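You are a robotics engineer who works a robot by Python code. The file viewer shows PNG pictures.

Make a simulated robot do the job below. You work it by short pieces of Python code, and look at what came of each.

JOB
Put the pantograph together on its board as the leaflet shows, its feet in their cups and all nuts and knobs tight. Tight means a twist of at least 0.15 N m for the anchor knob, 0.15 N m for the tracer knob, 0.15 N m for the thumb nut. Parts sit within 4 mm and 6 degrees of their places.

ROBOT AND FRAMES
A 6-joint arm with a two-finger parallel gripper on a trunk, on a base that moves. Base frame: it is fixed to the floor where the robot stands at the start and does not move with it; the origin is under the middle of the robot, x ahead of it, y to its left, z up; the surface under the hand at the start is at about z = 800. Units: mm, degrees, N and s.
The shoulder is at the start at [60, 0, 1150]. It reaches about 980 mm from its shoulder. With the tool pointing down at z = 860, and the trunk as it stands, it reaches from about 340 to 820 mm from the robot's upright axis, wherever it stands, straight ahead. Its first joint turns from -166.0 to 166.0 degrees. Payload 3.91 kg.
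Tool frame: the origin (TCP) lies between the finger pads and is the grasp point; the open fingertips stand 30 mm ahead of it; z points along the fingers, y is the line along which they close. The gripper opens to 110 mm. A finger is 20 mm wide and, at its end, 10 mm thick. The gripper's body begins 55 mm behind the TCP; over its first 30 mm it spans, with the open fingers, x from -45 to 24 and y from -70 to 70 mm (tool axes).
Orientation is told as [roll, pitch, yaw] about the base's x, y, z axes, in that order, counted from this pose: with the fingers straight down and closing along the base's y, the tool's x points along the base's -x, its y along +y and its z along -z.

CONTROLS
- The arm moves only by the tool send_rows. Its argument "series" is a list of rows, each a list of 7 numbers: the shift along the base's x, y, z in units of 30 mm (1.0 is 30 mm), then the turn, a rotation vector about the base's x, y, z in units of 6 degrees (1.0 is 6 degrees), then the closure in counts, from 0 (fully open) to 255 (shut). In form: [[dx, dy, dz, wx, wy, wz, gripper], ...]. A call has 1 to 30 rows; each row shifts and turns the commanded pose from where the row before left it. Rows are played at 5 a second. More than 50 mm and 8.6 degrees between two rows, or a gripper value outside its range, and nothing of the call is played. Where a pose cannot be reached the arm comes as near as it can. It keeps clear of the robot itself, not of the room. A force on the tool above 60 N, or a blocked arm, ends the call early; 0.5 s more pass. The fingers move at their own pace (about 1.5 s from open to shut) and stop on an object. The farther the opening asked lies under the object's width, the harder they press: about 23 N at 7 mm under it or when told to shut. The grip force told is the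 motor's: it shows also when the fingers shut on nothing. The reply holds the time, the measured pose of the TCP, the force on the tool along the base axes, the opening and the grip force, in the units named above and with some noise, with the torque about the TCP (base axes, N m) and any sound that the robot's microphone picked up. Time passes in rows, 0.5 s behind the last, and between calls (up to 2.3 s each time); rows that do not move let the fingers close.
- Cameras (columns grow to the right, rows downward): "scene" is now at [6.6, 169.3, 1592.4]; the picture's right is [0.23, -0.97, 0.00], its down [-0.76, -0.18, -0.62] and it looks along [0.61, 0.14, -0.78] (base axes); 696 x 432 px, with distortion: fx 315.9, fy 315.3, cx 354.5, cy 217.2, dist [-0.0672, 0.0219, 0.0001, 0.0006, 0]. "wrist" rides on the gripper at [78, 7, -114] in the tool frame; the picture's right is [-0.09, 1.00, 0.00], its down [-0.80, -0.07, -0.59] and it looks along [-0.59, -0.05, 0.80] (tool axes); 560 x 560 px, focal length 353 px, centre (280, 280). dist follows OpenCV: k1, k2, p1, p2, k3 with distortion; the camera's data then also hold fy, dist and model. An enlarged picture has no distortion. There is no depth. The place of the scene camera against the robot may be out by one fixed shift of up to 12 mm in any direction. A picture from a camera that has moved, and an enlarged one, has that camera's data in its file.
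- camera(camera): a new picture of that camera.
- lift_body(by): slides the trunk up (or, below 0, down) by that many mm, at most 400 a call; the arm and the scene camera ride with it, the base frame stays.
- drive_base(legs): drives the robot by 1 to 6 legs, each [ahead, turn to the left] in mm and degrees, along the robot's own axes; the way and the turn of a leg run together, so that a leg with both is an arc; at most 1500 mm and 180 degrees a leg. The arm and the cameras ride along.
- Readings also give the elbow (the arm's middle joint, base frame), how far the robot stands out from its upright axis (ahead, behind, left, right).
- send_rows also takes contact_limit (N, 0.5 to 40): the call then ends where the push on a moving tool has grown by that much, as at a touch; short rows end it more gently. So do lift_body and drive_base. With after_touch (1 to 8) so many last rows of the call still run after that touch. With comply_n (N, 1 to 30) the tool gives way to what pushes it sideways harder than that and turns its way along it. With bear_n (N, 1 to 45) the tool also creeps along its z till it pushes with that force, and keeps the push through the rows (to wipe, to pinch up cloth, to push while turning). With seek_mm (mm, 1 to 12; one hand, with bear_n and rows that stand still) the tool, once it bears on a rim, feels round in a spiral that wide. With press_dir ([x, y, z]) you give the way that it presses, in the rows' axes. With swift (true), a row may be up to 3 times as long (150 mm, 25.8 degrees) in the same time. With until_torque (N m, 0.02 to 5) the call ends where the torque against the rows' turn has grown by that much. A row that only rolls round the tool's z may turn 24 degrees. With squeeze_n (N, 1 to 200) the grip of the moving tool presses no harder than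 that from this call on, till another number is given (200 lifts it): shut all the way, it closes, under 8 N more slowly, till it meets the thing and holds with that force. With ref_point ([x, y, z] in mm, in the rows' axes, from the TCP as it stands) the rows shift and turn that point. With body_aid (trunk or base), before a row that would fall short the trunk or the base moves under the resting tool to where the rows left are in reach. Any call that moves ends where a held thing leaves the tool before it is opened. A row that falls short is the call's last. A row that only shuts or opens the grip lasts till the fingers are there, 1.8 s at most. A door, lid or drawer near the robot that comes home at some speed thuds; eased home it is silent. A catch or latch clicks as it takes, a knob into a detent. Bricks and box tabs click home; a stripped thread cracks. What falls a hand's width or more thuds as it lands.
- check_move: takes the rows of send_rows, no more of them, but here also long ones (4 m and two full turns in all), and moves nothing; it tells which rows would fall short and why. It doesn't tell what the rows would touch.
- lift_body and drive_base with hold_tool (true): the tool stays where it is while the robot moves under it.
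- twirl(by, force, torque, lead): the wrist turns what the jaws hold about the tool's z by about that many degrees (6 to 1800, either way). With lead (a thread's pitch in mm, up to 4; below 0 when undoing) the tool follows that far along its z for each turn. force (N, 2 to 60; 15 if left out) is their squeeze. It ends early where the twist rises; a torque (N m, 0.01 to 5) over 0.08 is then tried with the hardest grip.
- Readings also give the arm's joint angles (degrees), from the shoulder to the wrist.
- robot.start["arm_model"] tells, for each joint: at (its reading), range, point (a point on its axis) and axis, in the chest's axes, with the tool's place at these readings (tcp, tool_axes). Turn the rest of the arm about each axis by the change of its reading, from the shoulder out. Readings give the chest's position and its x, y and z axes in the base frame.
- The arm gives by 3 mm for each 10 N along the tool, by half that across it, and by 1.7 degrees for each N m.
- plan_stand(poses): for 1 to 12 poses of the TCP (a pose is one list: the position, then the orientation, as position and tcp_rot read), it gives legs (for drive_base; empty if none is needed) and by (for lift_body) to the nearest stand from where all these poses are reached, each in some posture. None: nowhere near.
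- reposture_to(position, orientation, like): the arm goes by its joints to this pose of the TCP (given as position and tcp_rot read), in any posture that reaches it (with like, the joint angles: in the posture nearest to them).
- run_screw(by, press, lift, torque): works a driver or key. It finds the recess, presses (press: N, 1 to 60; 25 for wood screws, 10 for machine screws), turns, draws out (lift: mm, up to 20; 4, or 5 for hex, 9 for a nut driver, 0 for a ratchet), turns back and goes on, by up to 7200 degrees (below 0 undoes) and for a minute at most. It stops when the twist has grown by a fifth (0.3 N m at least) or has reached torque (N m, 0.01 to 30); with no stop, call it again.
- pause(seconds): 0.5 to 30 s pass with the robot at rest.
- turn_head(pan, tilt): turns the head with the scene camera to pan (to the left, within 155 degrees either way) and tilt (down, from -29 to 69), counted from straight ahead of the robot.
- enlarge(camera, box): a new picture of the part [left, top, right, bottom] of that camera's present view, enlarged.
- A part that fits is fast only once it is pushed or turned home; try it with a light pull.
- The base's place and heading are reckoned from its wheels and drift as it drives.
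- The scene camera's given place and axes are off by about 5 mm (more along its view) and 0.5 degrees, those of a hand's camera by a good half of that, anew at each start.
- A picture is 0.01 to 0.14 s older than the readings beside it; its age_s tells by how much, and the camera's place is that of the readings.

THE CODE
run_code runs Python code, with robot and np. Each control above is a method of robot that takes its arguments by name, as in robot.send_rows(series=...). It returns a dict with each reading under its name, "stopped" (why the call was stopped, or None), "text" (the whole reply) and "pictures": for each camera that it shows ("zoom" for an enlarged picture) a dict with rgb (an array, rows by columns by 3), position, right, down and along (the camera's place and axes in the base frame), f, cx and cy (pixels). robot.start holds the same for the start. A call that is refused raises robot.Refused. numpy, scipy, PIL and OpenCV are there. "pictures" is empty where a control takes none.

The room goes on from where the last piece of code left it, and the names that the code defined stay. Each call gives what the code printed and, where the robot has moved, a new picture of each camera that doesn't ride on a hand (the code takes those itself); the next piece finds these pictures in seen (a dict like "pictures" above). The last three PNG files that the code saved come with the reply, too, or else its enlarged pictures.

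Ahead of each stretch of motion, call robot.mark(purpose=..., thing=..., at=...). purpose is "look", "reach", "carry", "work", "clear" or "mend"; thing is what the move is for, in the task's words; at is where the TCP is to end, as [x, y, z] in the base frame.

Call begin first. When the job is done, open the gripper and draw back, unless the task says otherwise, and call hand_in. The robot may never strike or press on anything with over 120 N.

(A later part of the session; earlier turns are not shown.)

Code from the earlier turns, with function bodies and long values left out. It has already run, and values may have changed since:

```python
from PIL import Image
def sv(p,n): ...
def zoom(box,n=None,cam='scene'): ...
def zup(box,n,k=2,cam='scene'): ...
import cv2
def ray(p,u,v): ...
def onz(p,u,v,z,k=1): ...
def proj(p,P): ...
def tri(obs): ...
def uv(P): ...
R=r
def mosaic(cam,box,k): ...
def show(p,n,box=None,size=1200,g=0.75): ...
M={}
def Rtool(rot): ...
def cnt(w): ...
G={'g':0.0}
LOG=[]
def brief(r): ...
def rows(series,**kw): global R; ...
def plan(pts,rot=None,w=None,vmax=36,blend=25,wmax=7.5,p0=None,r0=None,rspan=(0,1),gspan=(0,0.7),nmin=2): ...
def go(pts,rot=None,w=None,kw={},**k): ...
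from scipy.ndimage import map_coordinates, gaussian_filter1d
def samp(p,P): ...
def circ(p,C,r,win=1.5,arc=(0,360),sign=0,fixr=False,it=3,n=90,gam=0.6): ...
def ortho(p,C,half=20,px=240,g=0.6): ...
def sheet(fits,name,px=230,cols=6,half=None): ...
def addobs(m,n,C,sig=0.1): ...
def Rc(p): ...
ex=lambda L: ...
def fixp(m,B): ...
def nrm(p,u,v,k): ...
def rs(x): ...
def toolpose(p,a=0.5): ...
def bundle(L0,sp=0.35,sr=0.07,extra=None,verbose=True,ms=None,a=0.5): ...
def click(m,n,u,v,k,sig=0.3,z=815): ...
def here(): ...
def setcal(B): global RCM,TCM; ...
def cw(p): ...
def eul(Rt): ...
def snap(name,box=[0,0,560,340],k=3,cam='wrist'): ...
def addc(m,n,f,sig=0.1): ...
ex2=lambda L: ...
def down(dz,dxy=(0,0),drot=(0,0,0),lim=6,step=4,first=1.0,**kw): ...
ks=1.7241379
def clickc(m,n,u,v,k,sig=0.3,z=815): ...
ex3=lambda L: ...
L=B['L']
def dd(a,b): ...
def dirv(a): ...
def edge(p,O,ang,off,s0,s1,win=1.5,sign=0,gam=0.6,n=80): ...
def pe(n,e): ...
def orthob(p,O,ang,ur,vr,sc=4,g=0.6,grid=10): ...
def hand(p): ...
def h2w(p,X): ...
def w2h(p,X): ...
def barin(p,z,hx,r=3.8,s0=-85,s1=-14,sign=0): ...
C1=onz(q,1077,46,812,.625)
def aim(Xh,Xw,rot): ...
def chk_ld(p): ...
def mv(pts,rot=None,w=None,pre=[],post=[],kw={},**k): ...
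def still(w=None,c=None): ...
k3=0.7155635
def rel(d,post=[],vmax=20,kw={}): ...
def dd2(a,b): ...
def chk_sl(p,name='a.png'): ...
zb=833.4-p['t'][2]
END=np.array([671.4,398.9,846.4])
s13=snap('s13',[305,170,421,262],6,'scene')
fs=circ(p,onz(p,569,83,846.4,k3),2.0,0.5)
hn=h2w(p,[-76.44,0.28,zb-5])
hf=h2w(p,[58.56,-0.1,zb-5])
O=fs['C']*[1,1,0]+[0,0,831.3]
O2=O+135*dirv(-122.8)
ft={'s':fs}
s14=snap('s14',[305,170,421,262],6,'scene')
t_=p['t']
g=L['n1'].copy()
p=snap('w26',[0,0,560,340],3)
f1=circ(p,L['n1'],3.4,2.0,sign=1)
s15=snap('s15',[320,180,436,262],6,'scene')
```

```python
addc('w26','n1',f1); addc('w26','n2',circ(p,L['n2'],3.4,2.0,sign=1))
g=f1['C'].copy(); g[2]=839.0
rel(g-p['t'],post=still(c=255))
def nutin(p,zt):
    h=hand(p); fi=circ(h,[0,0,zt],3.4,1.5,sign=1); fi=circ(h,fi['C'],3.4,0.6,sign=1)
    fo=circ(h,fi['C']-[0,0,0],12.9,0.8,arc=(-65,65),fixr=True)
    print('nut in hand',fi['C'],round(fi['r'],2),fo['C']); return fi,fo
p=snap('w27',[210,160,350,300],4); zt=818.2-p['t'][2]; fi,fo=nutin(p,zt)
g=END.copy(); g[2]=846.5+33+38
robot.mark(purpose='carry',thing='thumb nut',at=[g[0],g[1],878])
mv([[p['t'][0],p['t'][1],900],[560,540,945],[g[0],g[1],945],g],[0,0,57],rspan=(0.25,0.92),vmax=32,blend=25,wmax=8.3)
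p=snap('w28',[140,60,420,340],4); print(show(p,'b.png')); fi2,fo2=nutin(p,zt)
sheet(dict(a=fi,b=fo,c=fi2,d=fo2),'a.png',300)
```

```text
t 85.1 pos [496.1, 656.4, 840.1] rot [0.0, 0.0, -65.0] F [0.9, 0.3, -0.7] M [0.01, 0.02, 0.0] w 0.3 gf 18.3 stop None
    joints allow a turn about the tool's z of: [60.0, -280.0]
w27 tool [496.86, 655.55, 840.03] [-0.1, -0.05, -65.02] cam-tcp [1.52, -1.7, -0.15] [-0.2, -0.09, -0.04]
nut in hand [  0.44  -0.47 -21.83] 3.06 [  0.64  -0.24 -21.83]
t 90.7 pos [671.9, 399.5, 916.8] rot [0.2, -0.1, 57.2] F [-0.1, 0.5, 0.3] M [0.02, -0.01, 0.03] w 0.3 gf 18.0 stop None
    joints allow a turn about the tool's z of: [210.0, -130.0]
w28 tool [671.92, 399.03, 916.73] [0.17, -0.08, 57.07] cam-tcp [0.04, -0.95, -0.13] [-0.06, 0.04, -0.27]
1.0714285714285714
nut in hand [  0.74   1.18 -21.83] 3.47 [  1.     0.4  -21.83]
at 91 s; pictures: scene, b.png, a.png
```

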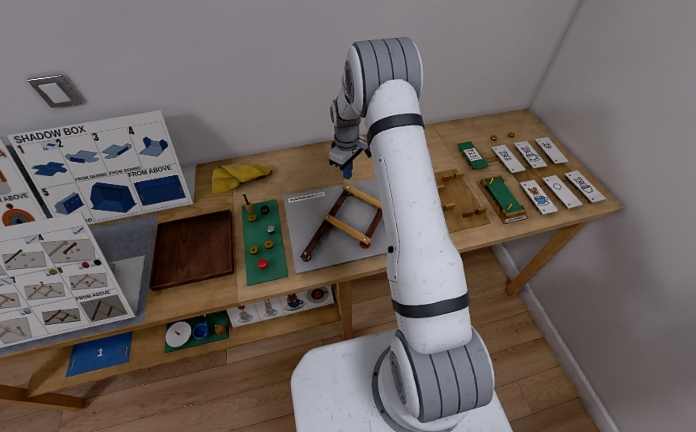

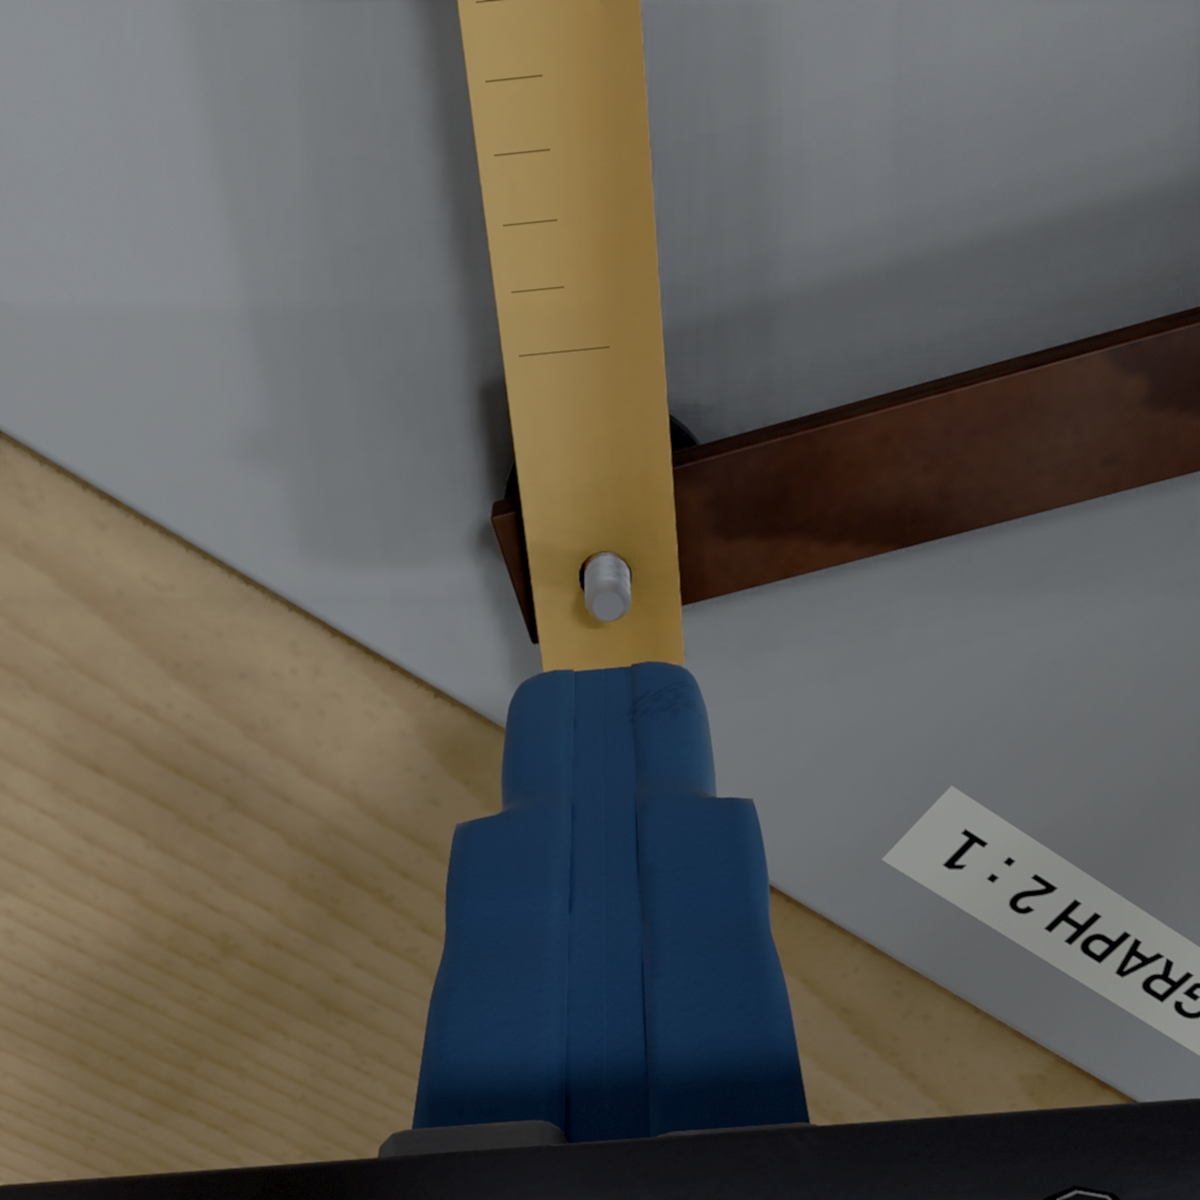

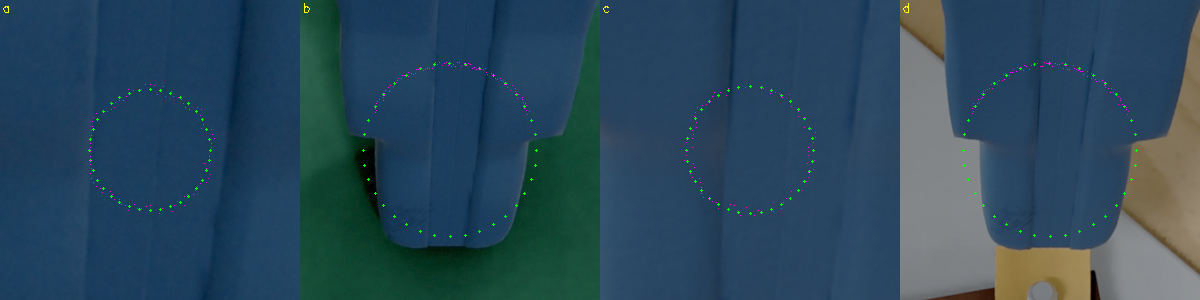

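```python
print(LOG[-2]['text'])
s16=snap('s16',[200,185,316,290],6,'scene'); print(show(s16,'a.png'))
show(M['w27'],'b.png',size=800,g=0.5)
s17=snap('s17',[0,100,464,432],3,'scene'); print(show(s17,'c.png',size=1400))
```

```text
clock: 85.1
position: [496.1, 656.4, 840.1]
tcp_rot: [0.0, 0.0, -65.0]
wrist_force: [0.9, 0.3, -0.7]
moment: [0.01, 0.02, 0.0]
width: 0.3
grasp_force: 18.3
joint angles: [-28.5, 57.5, 0.0, 89.1, -0.1, 33.5, 109.8]
elbow: [332.1, 489.8, 1331.9]
joints allow a turn about the tool's z of: [60.0, -280.0]
trunk travel left (down, up): [-575.0, 35.0]
robot x, y, heading: [19.0, 223.1, 16.2]
stands out: [641.0, 260.0, 384.0, 263.0]
chest position: [19.9, 223.4, 1148.9]
chest axes: [[0.9599, 0.2804, -0.0002], [-0.2804, 0.9599, -0.0001], [0.0002, 0.0001, 1.0]]
head pan, tilt: [-13.9, 53.0]
1.7241379310344827
1.0007147962830594
at 91 s; pictures: a.png, b.png, c.png
```

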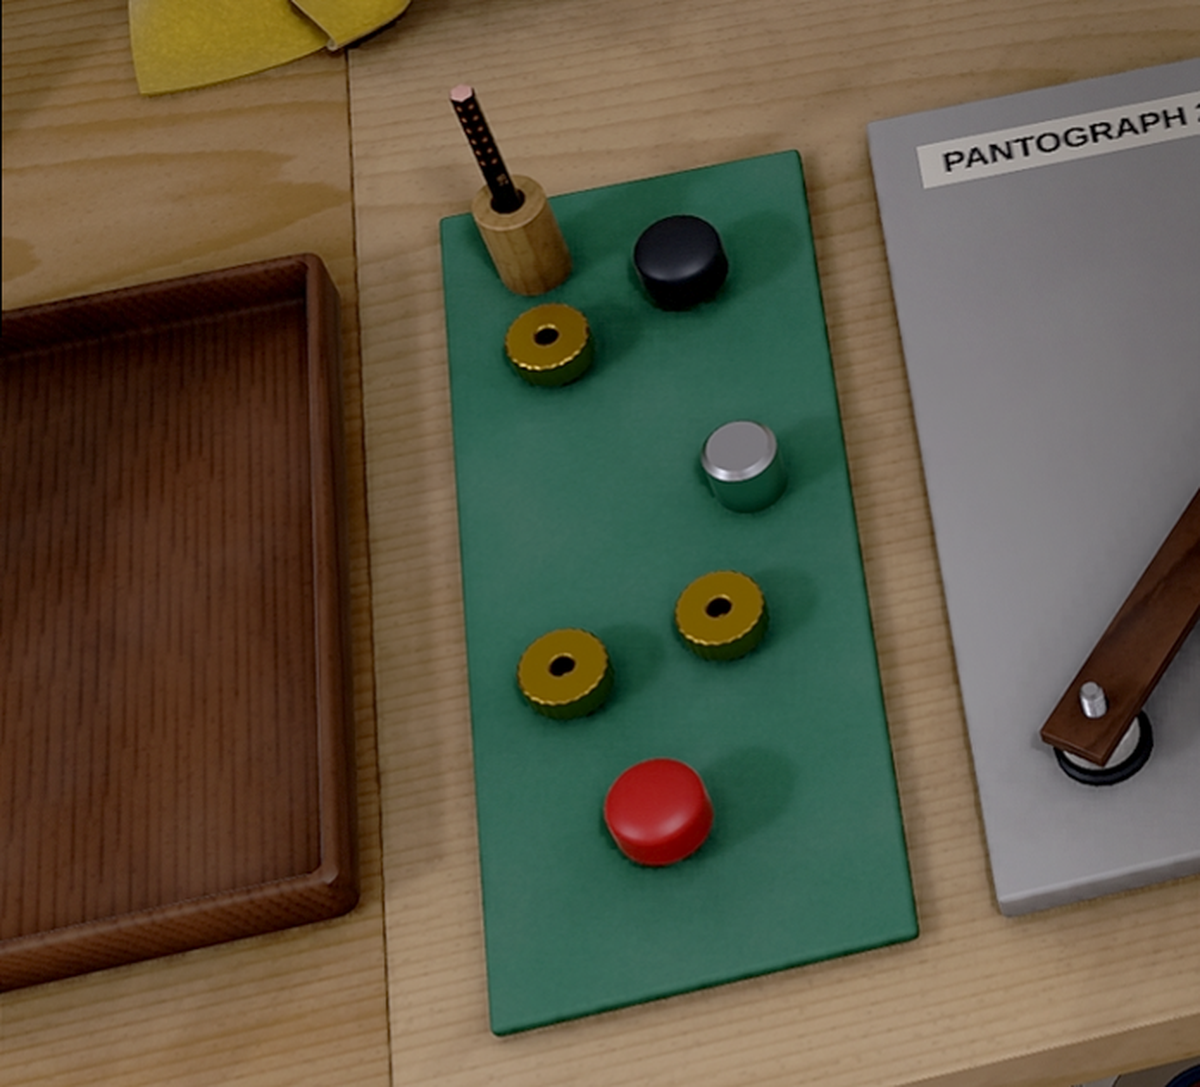

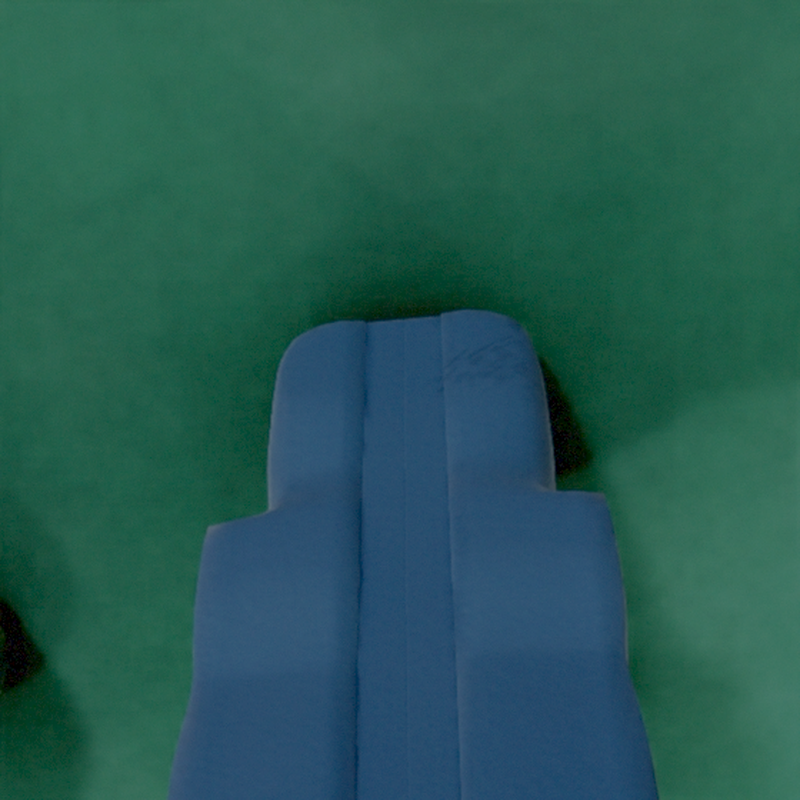

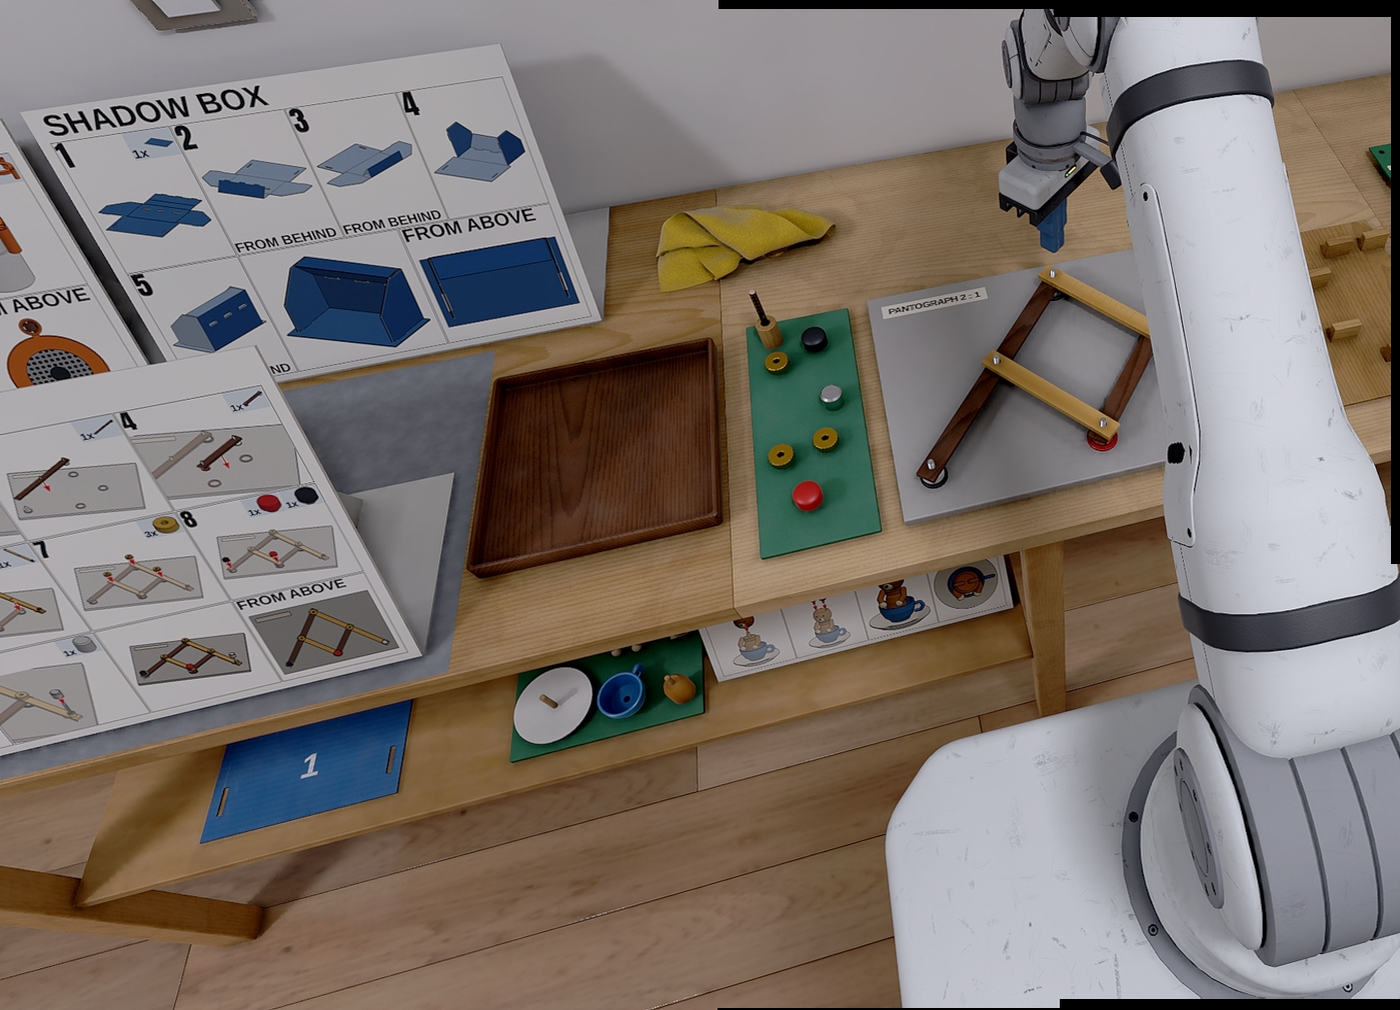

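```python
ft={}
for n,c in dict(n1=(546,336),n2=(562,664),n3=(718,607)).items():
    ft[n]=circ(s16,onz(s16,*c,818.2,ks),3.3,0.8,sign=1); print(n,ft[n]['C'],L[n])
print('pencil',onz(s16,462,93,890.8,ks),L['ptop'],'weight',circ(s16,L['weight'],11,1.0)['C'],L['weight'],'black',onz(s16,679,256,823,ks),'red',onz(s16,657,803,823,ks))
N1=ft['n1']['C'].copy()
im=(255*(s14['rgb']/255.)**0.6).astype('uint8'); im=cv2.resize(im,None,fx=2,fy=2,interpolation=cv2.INTER_CUBIC); q=cw(M['w25'])
for X in [(24,-70,55),(-24,-70,55),(24,70,55),(45,-20,55),(45,20,55),(45,-20,70),(45,20,70)]:
    u,v=proj(s14,h2w(q,X))*2; cv2.circle(im,(int(u),int(v)),3,(0,255,0),-1); cv2.putText(im,str(X),(int(u)+4,int(v)),0,0.45,(255,255,0),1)
Image.fromarray(im[:500,400:1200]).save('a.png')
fs=circ(p,onz(p,608,606,846.5,1.0714286),2.0,0.4); print('end stud',fs['C'],fs['r'])
```

```text
n1 [553.03 691.79 818.2 ] [497.12 655.55 818.21]
n2 [437.54 659.73 818.2 ] [437.44 659.69 818.21]
n3 [458.74 619.18 818.2 ] [458.69 619.13 818.19]
pencil [587.94 705.7  890.8 ] [587.5  705.45 890.8 ] weight [509.59 622.46 823.58] [509.86 622.69 823.58] black [582.09 655.89 823.  ] red [393.14 621.75 823.  ]
end stud [672.57 400.07 846.5 ] 2.0361290940119976
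at 91 s; pictures: a.png
```

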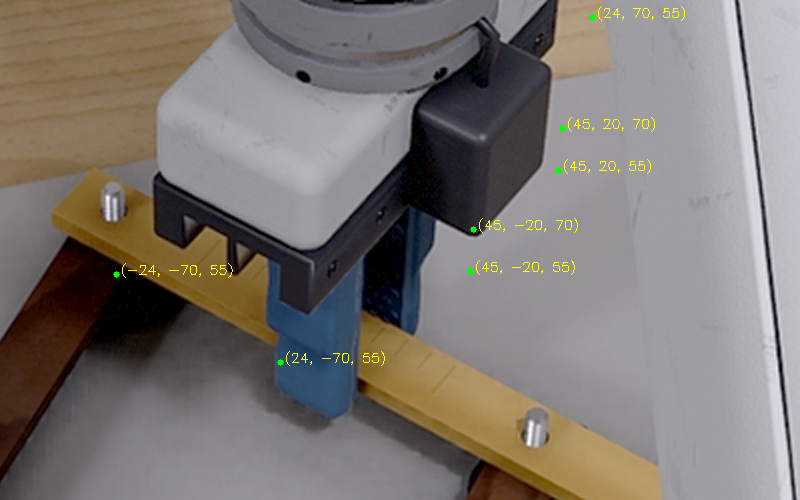

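```python
g=N1.copy(); g[2]=839
robot.mark(purpose='mend',thing='thumb nut',at=g.tolist())
mv([[600,540,945],[g[0],g[1],935],g+[0,0,32]],[0,0,21],w=38,gspan=(0,1),rspan=(0.0,0.7),vmax=34,blend=30)
p=snap('w29',[140,90,420,340],4); show(p,'a.png',size=800)
f1=circ(p,N1,3.4,2.0,sign=1); f1=circ(p,f1['C'],3.4,0.6,sign=1); print(f1['C'],f1['r'],f1['err'])
assert abs(f1['r']-3.4)<0.25 and f1['err']<0.12
g=f1['C'].copy(); g[2]=838.8
rel(g-p['t'],vmax=14)
p=snap('w30',[140,90,420,340],4); show(p,'b.png',size=800); zt=818.2-p['t'][2]; fi,fo=nutin(p,zt)
```

```text
t 93.9 pos [554.0, 692.2, 871.2] rot [-0.1, -0.1, 21.2] F [-0.3, 0.1, -0.5] M [0.0, 0.02, 0.02] w 37.8 gf 0.1 stop None
    joints allow a turn about the tool's z of: [150.0, -190.0]
w29 tool [553.97, 692.11, 871.16] [-0.12, -0.09, 21.17] cam-tcp [-0.06, -0.19, -0.08] [-0.04, 0.03, -0.06]
[553.32 691.42 818.2 ] 3.4042544946836317 0.06845275198844081
t 95.2 pos [552.7, 691.1, 838.5] rot [-0.1, -0.1, 21.2] F [-0.3, -0.1, 0.2] M [0.01, 0.02, 0.01] w 37.8 gf 0.0 stop None
    joints allow a turn about the tool's z of: [150.0, -190.0]
w30 tool [552.93, 691.26, 839.01] [-0.07, -0.09, 21.2] cam-tcp [0.45, 0.31, 1.02] [0.07, 0.02, 0.01]
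nut in hand [  0.11  -0.13 -20.81] 3.39 [ -0.35   0.05 -20.81]
at 95 s; pictures: scene, a.png, b.png
```

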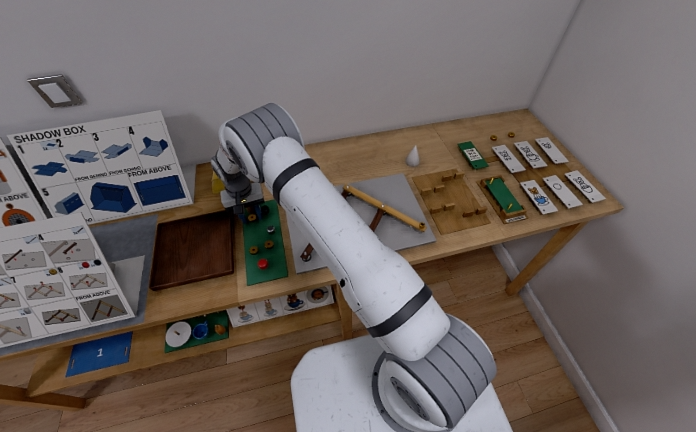

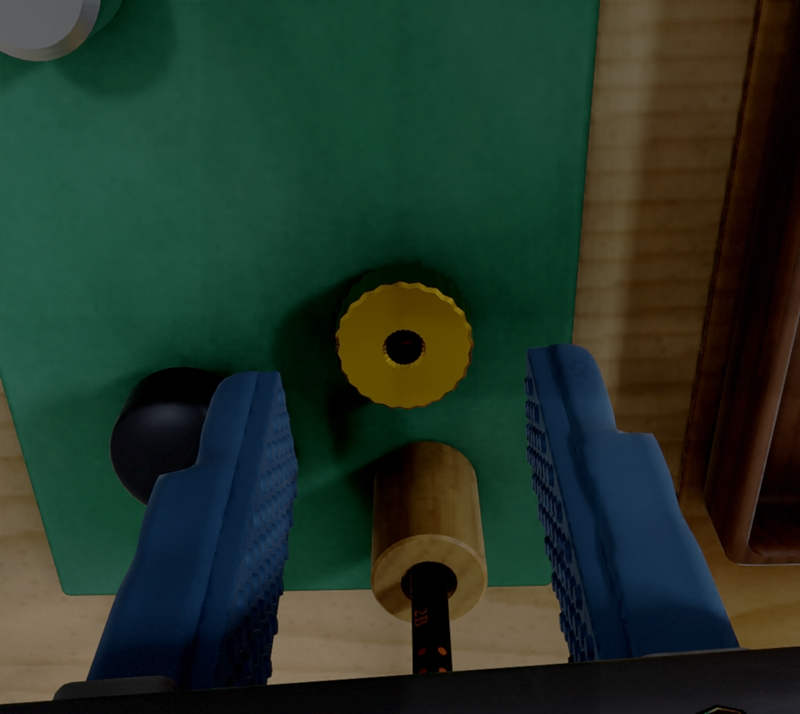

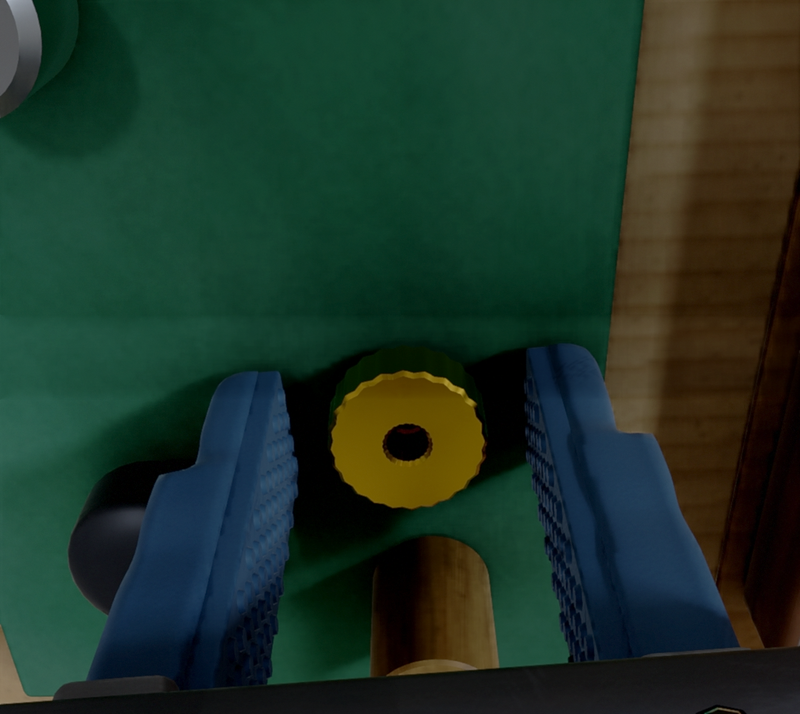

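```python
rows(still(c=255),squeeze_n=15)
assert 22<R['width']<28
p=snap('w31',[210,160,350,300],4); fi,fo=nutin(p,zt)
g=np.array([671.6,399.3,884.])
robot.mark(purpose='carry',thing='thumb nut',at=[g[0],g[1],878])
mv([[p['t'][0],p['t'][1],925],[g[0],g[1],925],g],[0,0,57],rspan=(0.25,0.85),vmax=34,blend=25)
assert R['stopped'] is None
p=snap('w32',[140,60,420,340],4); print(show(p,'b.png')); fi2,fo2=nutin(p,zt)
sheet(dict(a=fi,b=fo,c=fi2,d=fo2),'a.png',300)
```

```text
t 96.4 pos [551.9, 691.5, 840.1] rot [-0.1, -0.1, 21.2] F [-0.6, -0.5, 1.5] M [-0.02, -0.01, 0.02] w 24.2 gf 13.4 stop None
    mean force: [-0.12, -0.18, 0.8]
    joints allow a turn about the tool's z of: [150.0, -190.0]
w31 tool [552.39, 691.26, 839.87] [-0.07, -0.1, 21.21] cam-tcp [0.98, -0.47, -0.46] [0.07, 0.0, 0.02]
nut in hand [  1.1    0.03 -20.81] 3.88 [ -0.     0.1  -20.81]
t 99.7 pos [671.9, 399.2, 883.1] rot [-0.3, -0.1, 57.2] F [-0.1, 0.9, -0.6] M [0.01, -0.02, -0.01] w 24.3 gf 13.6 stop None
    joints allow a turn about the tool's z of: [210.0, -130.0]
w32 tool [671.82, 398.97, 883.43] [-0.26, -0.03, 57.15] cam-tcp [-0.16, -0.46, 0.67] [0.08, 0.14, -0.09]
1.0714285714285714
nut in hand [  1.12   0.03 -20.81] 3.9 [ -0.02   0.07 -20.81]
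at 100 s; pictures: scene, b.png, a.png
```

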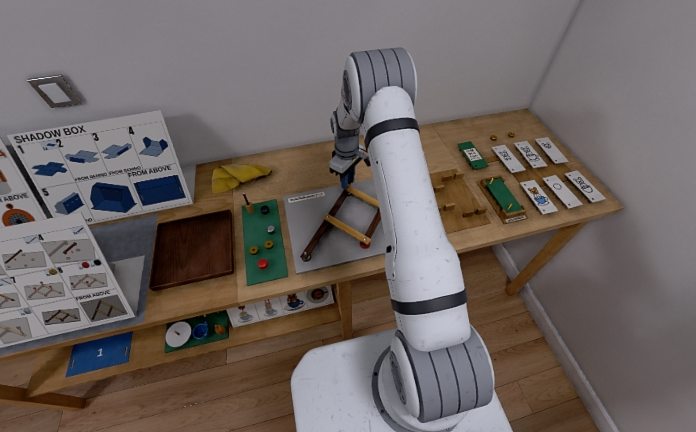

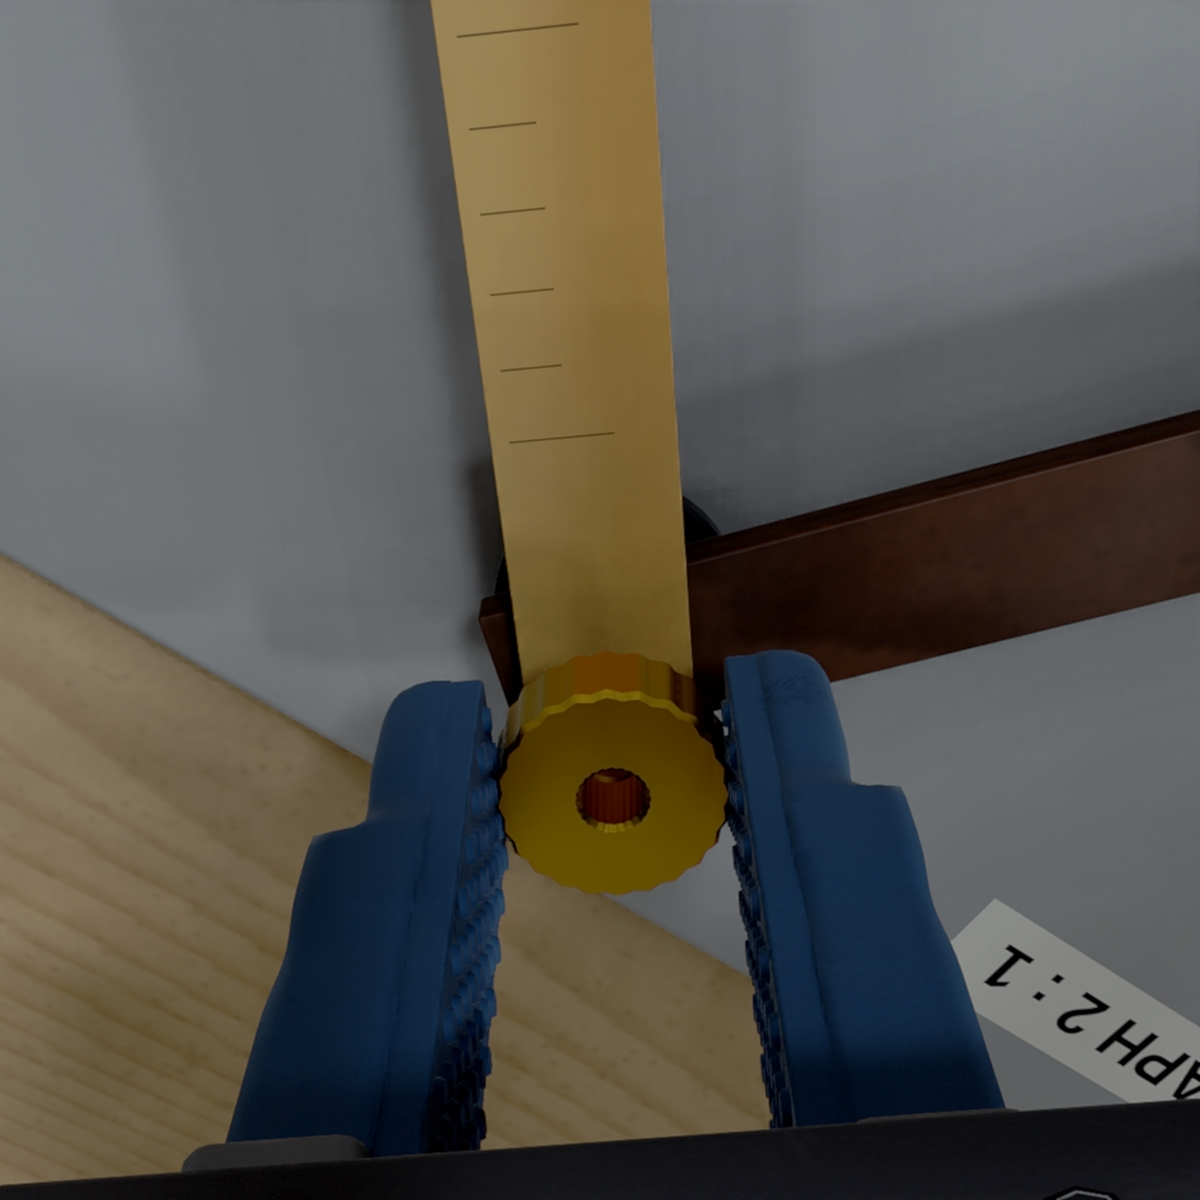

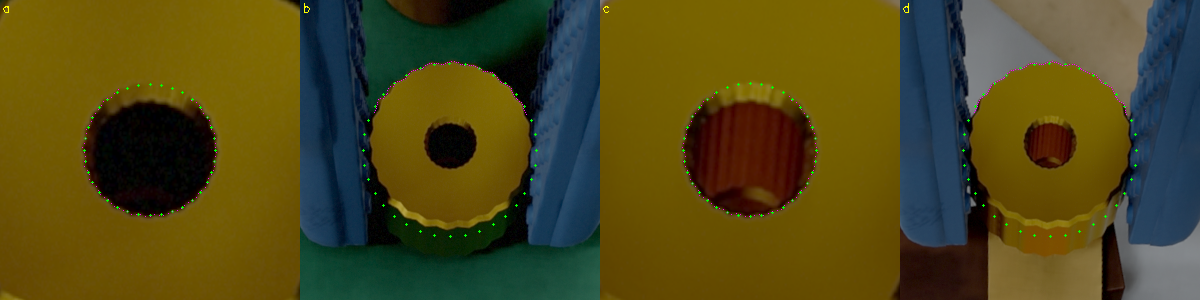

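```python
def ticks(p,O,ang,lat=(3,7)):
    xs=np.arange(20,115,0.02); I=np.mean([samp(p,np.array(O)+xs[:,None]*dirv(ang)+y*dirv(ang+90)).sum(1) for y in np.arange(*lat,0.25)],0)
    d=gaussian_filter1d(I,8)-gaussian_filter1d(I,50); out=[]
    for x in 30+7.5*np.arange(11):
        m=np.abs(xs-x)<2.5
        if not np.isnan(d[m]).any() and d[m].min()<-5: out.append((x,xs[m][d[m].argmin()]))
    return np.array(out)
for m in ('w28','w32'):
    q=cw(M[m]); O=np.array([672.57,400.07,836.5]); T=ticks(q,O,-122.9); print(m,(T[:,1]-T[:,0]),np.polyfit(T[:,0],T[:,1],1).tolist())
    pe('R',edge(q,O,-122.9,-10,22,65)); pe('L',edge(q,O,-122.9,10,25,65))
    O[2]=831.5; pe('ld far',edge(q,O,-22.82,10,-80,-35)); pe('ld near',edge(q,O-[0,0,5],-22.82,-10,-80,-25,sign=-1))
print(h2w(p,[0.9,0.05,-34]))
```

```text
w28 [-0.    0.04  0.1   0.14  0.2 ] [1.0066666666666453, -0.20399999999957089]
R -9.86 -122.955 0.017 80
L 10.39 -123.129 0.012 80
ld far 9.17 -22.969 0.012 80
ld near -10.64 -22.921 0.01 80
w32 [0.12 0.14 0.16 0.2  0.22] [1.0034666666666454, 0.012000000000424942]
R -9.68 -122.919 0.021 80
L 10.49 -123.097 0.012 80
ld far 8.74 -22.946 0.012 60
ld near -10.95 -22.871 0.01 67
[672.41 399.68 849.43]
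at 100 s; pictures: none, as the robot has not moved
```

```python
down(12,(0,-0.1),lim=3,step=1.5,first=1.0)
p=snap('w33',[140,60,420,340],4); print(show(p,'b.png',size=900)); fi2,fo2=nutin(p,zt)
s18=snap('s18',[300,150,416,222],6,'scene'); show(s18,'a.png',[150,60,450,300],1000)
```

```text
t 102.1 pos [672.2, 398.6, 875.3] rot [-0.3, -0.1, 57.2] F [-0.2, 0.2, 1.7] M [-0.03, -0.01, 0.0] w 24.3 gf 13.1 stop stopped in row 9: the force on the tool changed by as much as was asked; the commanded pose now lies on the row's line, as far along as the tool got
    joints allow a turn about the tool's z of: [210.0, -130.0]
    stopped in row 9: the force on the tool changed by as much as was asked; the commanded pose now lies on the row's line, as far along as the tool got
w33 tool [671.79, 398.44, 875.1] [-0.25, -0.0, 57.1] cam-tcp [-0.81, -0.33, -0.4] [0.09, 0.19, -0.2]
0.8035714285714286
nut in hand [  1.11   0.01 -20.81] 3.9 [ -0.06   0.06 -20.81]
at 102 s; pictures: scene, b.png, a.png
```

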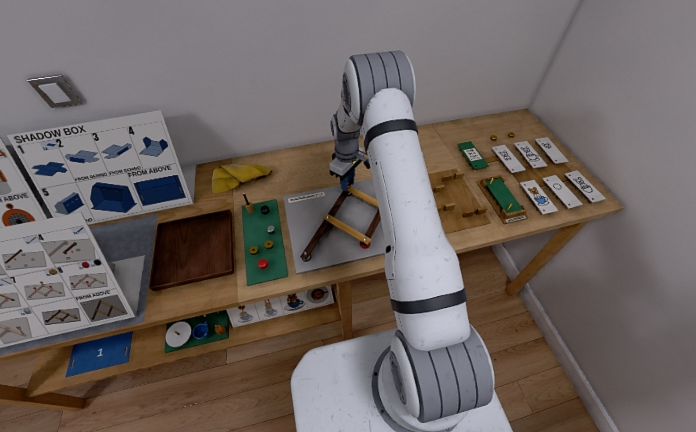

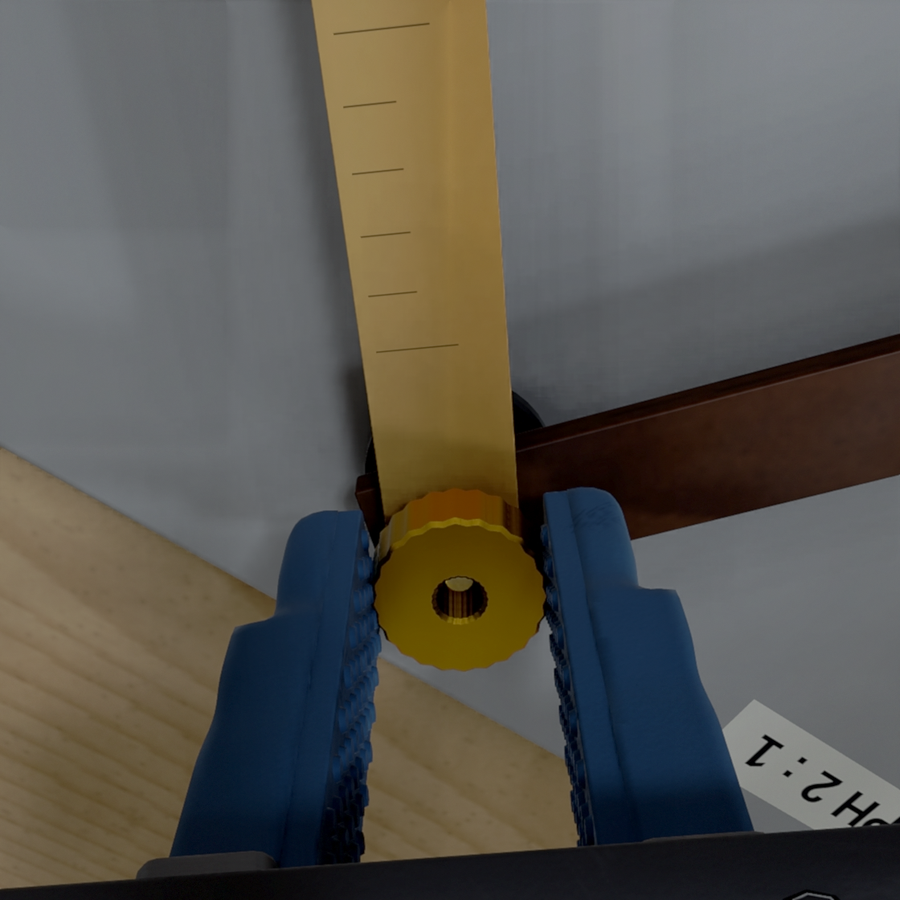

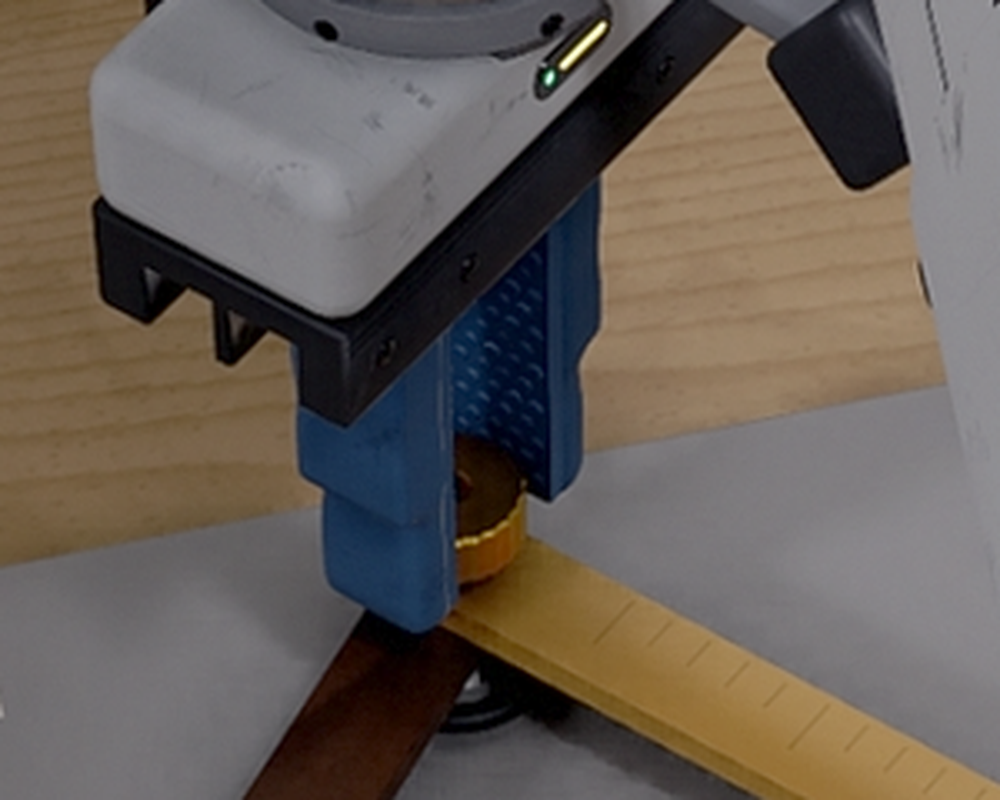

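```python
def tw(by,**kw):
    global R
    R=robot.twirl(by=by,**kw); LOG.append({k:v for k,v in R.items() if k!='pictures'}); brief(R); G['g']=cnt(R['width']); return R
robot.mark(purpose='work',thing='thumb nut',at=[672,398.6,871])
tw(1080,force=15,torque=0.24,lead=1.0)
print(R['text'])
p=snap('w34',[140,90,420,340],4); print(show(p,'b.png',size=900)); fi2,fo2=nutin(p,zt)
s18=snap('s18',[300,150,416,222],6,'scene'); show(s18,'a.png',[150,60,450,300],1000)
```

```text
t 140.8 pos [672.0, 401.4, 872.0] rot [0.1, -0.4, -123.2] F [-0.1, 0.0, -0.2] M [0.02, 0.0, -0.01] w 38.2 gf 0.0 stop None
    mean force: [-0.53, -0.17, -0.13]
    fingers rolled: 1080.0
    strokes: 7
clock: 140.8
position: [672.0, 401.4, 872.0]
tcp_rot: [0.1, -0.4, -123.2]
wrist_force: [-0.1, 0.0, -0.2]
mean force: [-0.53, -0.17, -0.13]
moment: [0.02, 0.0, -0.01]
width: 38.2
grasp_force: 0.0
joint angles: [1.1, 56.4, 0.0, 84.1, -0.4, 39.8, 138.8]
elbow: [416.6, 332.4, 1338.5]
trunk travel left (down, up): [-575.0, 35.0]
robot x, y, heading: [19.0, 223.1, 16.2]
stands out: [768.0, 260.0, 263.0, 263.0]
chest position: [19.9, 223.4, 1148.9]
chest axes: [[0.9599, 0.2804, -0.0003], [-0.2804, 0.9599, 0.0], [0.0002, 0.0001, 1.0]]
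head pan, tilt: [-13.9, 53.0]
fingers rolled: 1080.0
strokes: 7
w34 tool [672.49, 399.43, 872.48] [0.06, -0.37, -123.26] cam-tcp [0.97, -3.95, 0.96] [-0.09, 0.07, -0.13]
0.8035714285714286
nut in hand [ -0.54  -0.06 -20.81] 3.83 [ -1.92  -0.11 -20.81]
at 141 s; pictures: scene, b.png, a.png
```

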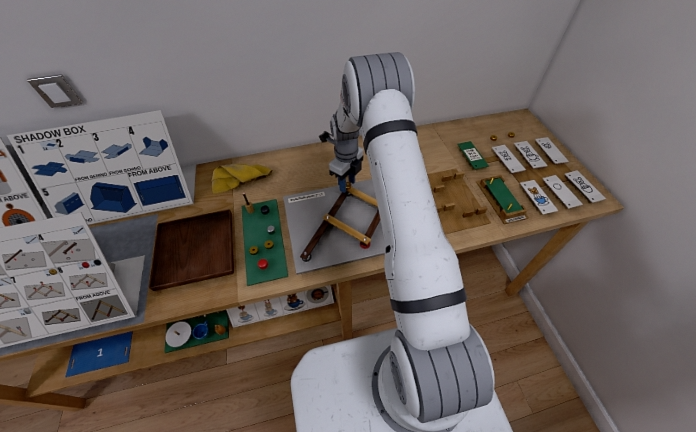

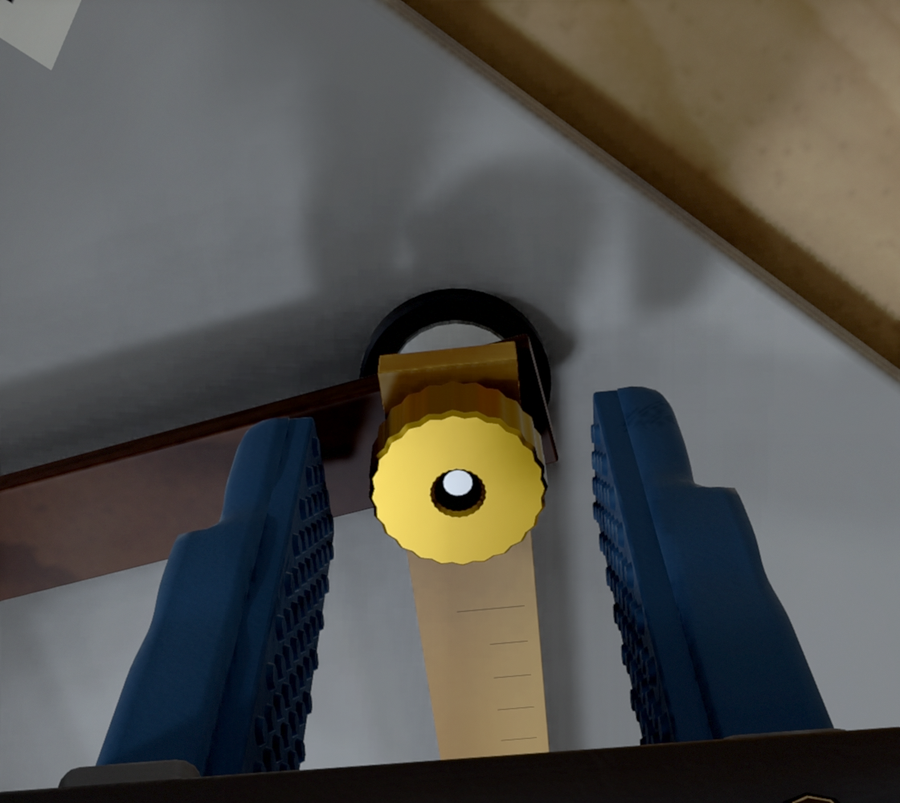

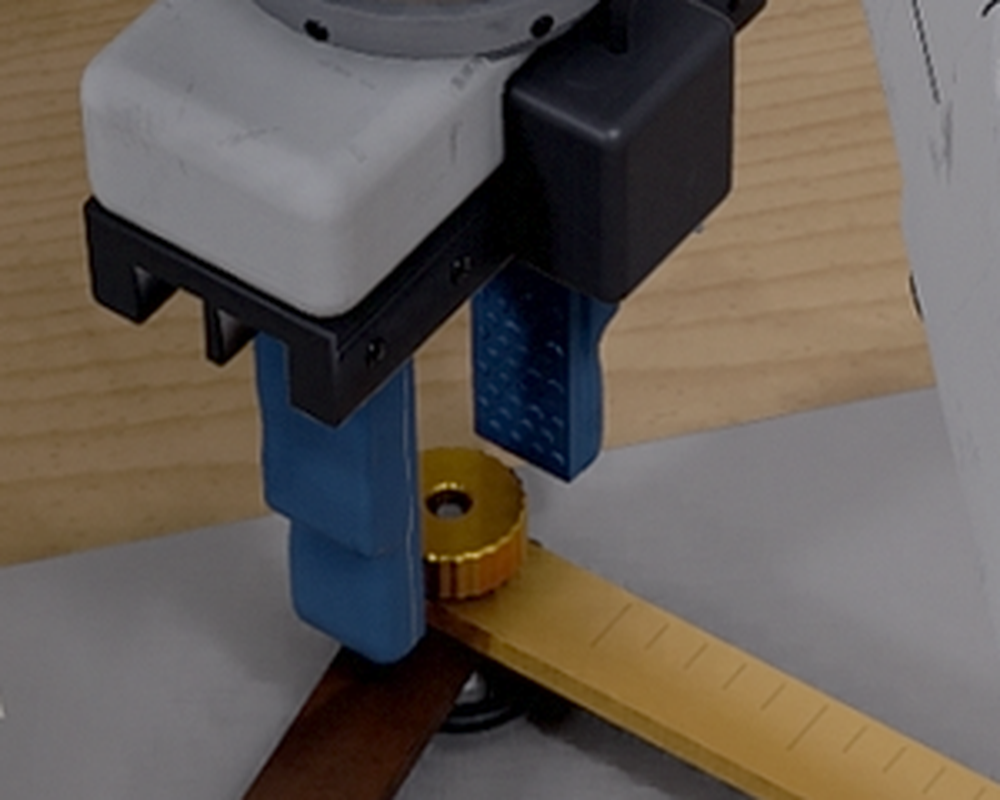

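```python
tw(1260,force=15,torque=0.24,lead=1.0)
print(R['text'])
p=snap('w35',[140,90,420,340],4); print(show(p,'b.png',size=900)); fi2,fo2=nutin(p,zt)
s18=snap('s18',[300,150,416,222],6,'scene'); show(s18,'a.png',[150,60,450,300],1000)
```

```text
t 167.2 pos [670.7, 399.3, 871.1] rot [0.3, 0.3, 107.0] F [-0.2, 0.1, -0.4] M [0.0, -0.03, 0.02] w 38.3 gf 0.0 stop the twist at the wrist rose to the torque asked for
    mean force: [0.05, -0.27, 0.49]
    fingers rolled: 245.0
    strokes: 5
    stopped: the twist at the wrist rose to the torque asked for
clock: 167.2
position: [670.7, 399.3, 871.1]
tcp_rot: [0.3, 0.3, 107.0]
wrist_force: [-0.2, 0.1, -0.4]
mean force: [0.05, -0.27, 0.49]
moment: [0.0, -0.03, 0.02]
width: 38.3
grasp_force: 0.0
joint angles: [1.0, 56.4, 0.0, 84.4, -0.7, 39.5, -91.2]
elbow: [418.8, 334.2, 1342.0]
trunk travel left (down, up): [-575.0, 35.0]
robot x, y, heading: [19.0, 223.1, 16.2]
stands out: [733.0, 260.0, 263.0, 263.0]
chest position: [19.9, 223.4, 1148.9]
chest axes: [[0.9599, 0.2804, -0.0002], [-0.2804, 0.9599, 0.0], [0.0002, 0.0001, 1.0]]
head pan, tilt: [-13.9, 53.0]
fingers rolled: 245.0
strokes: 5
stopped: the twist at the wrist rose to the torque asked for
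w35 tool [670.5, 399.78, 871.83] [0.34, 0.37, 107.0] cam-tcp [-0.4, 0.95, 1.47] [0.09, 0.13, 0.01]
0.8035714285714286
nut in hand [ -0.83   0.29 -20.81] 3.42 [ -1.38   0.26 -20.81]
at 167 s; pictures: scene, b.png, a.png
```

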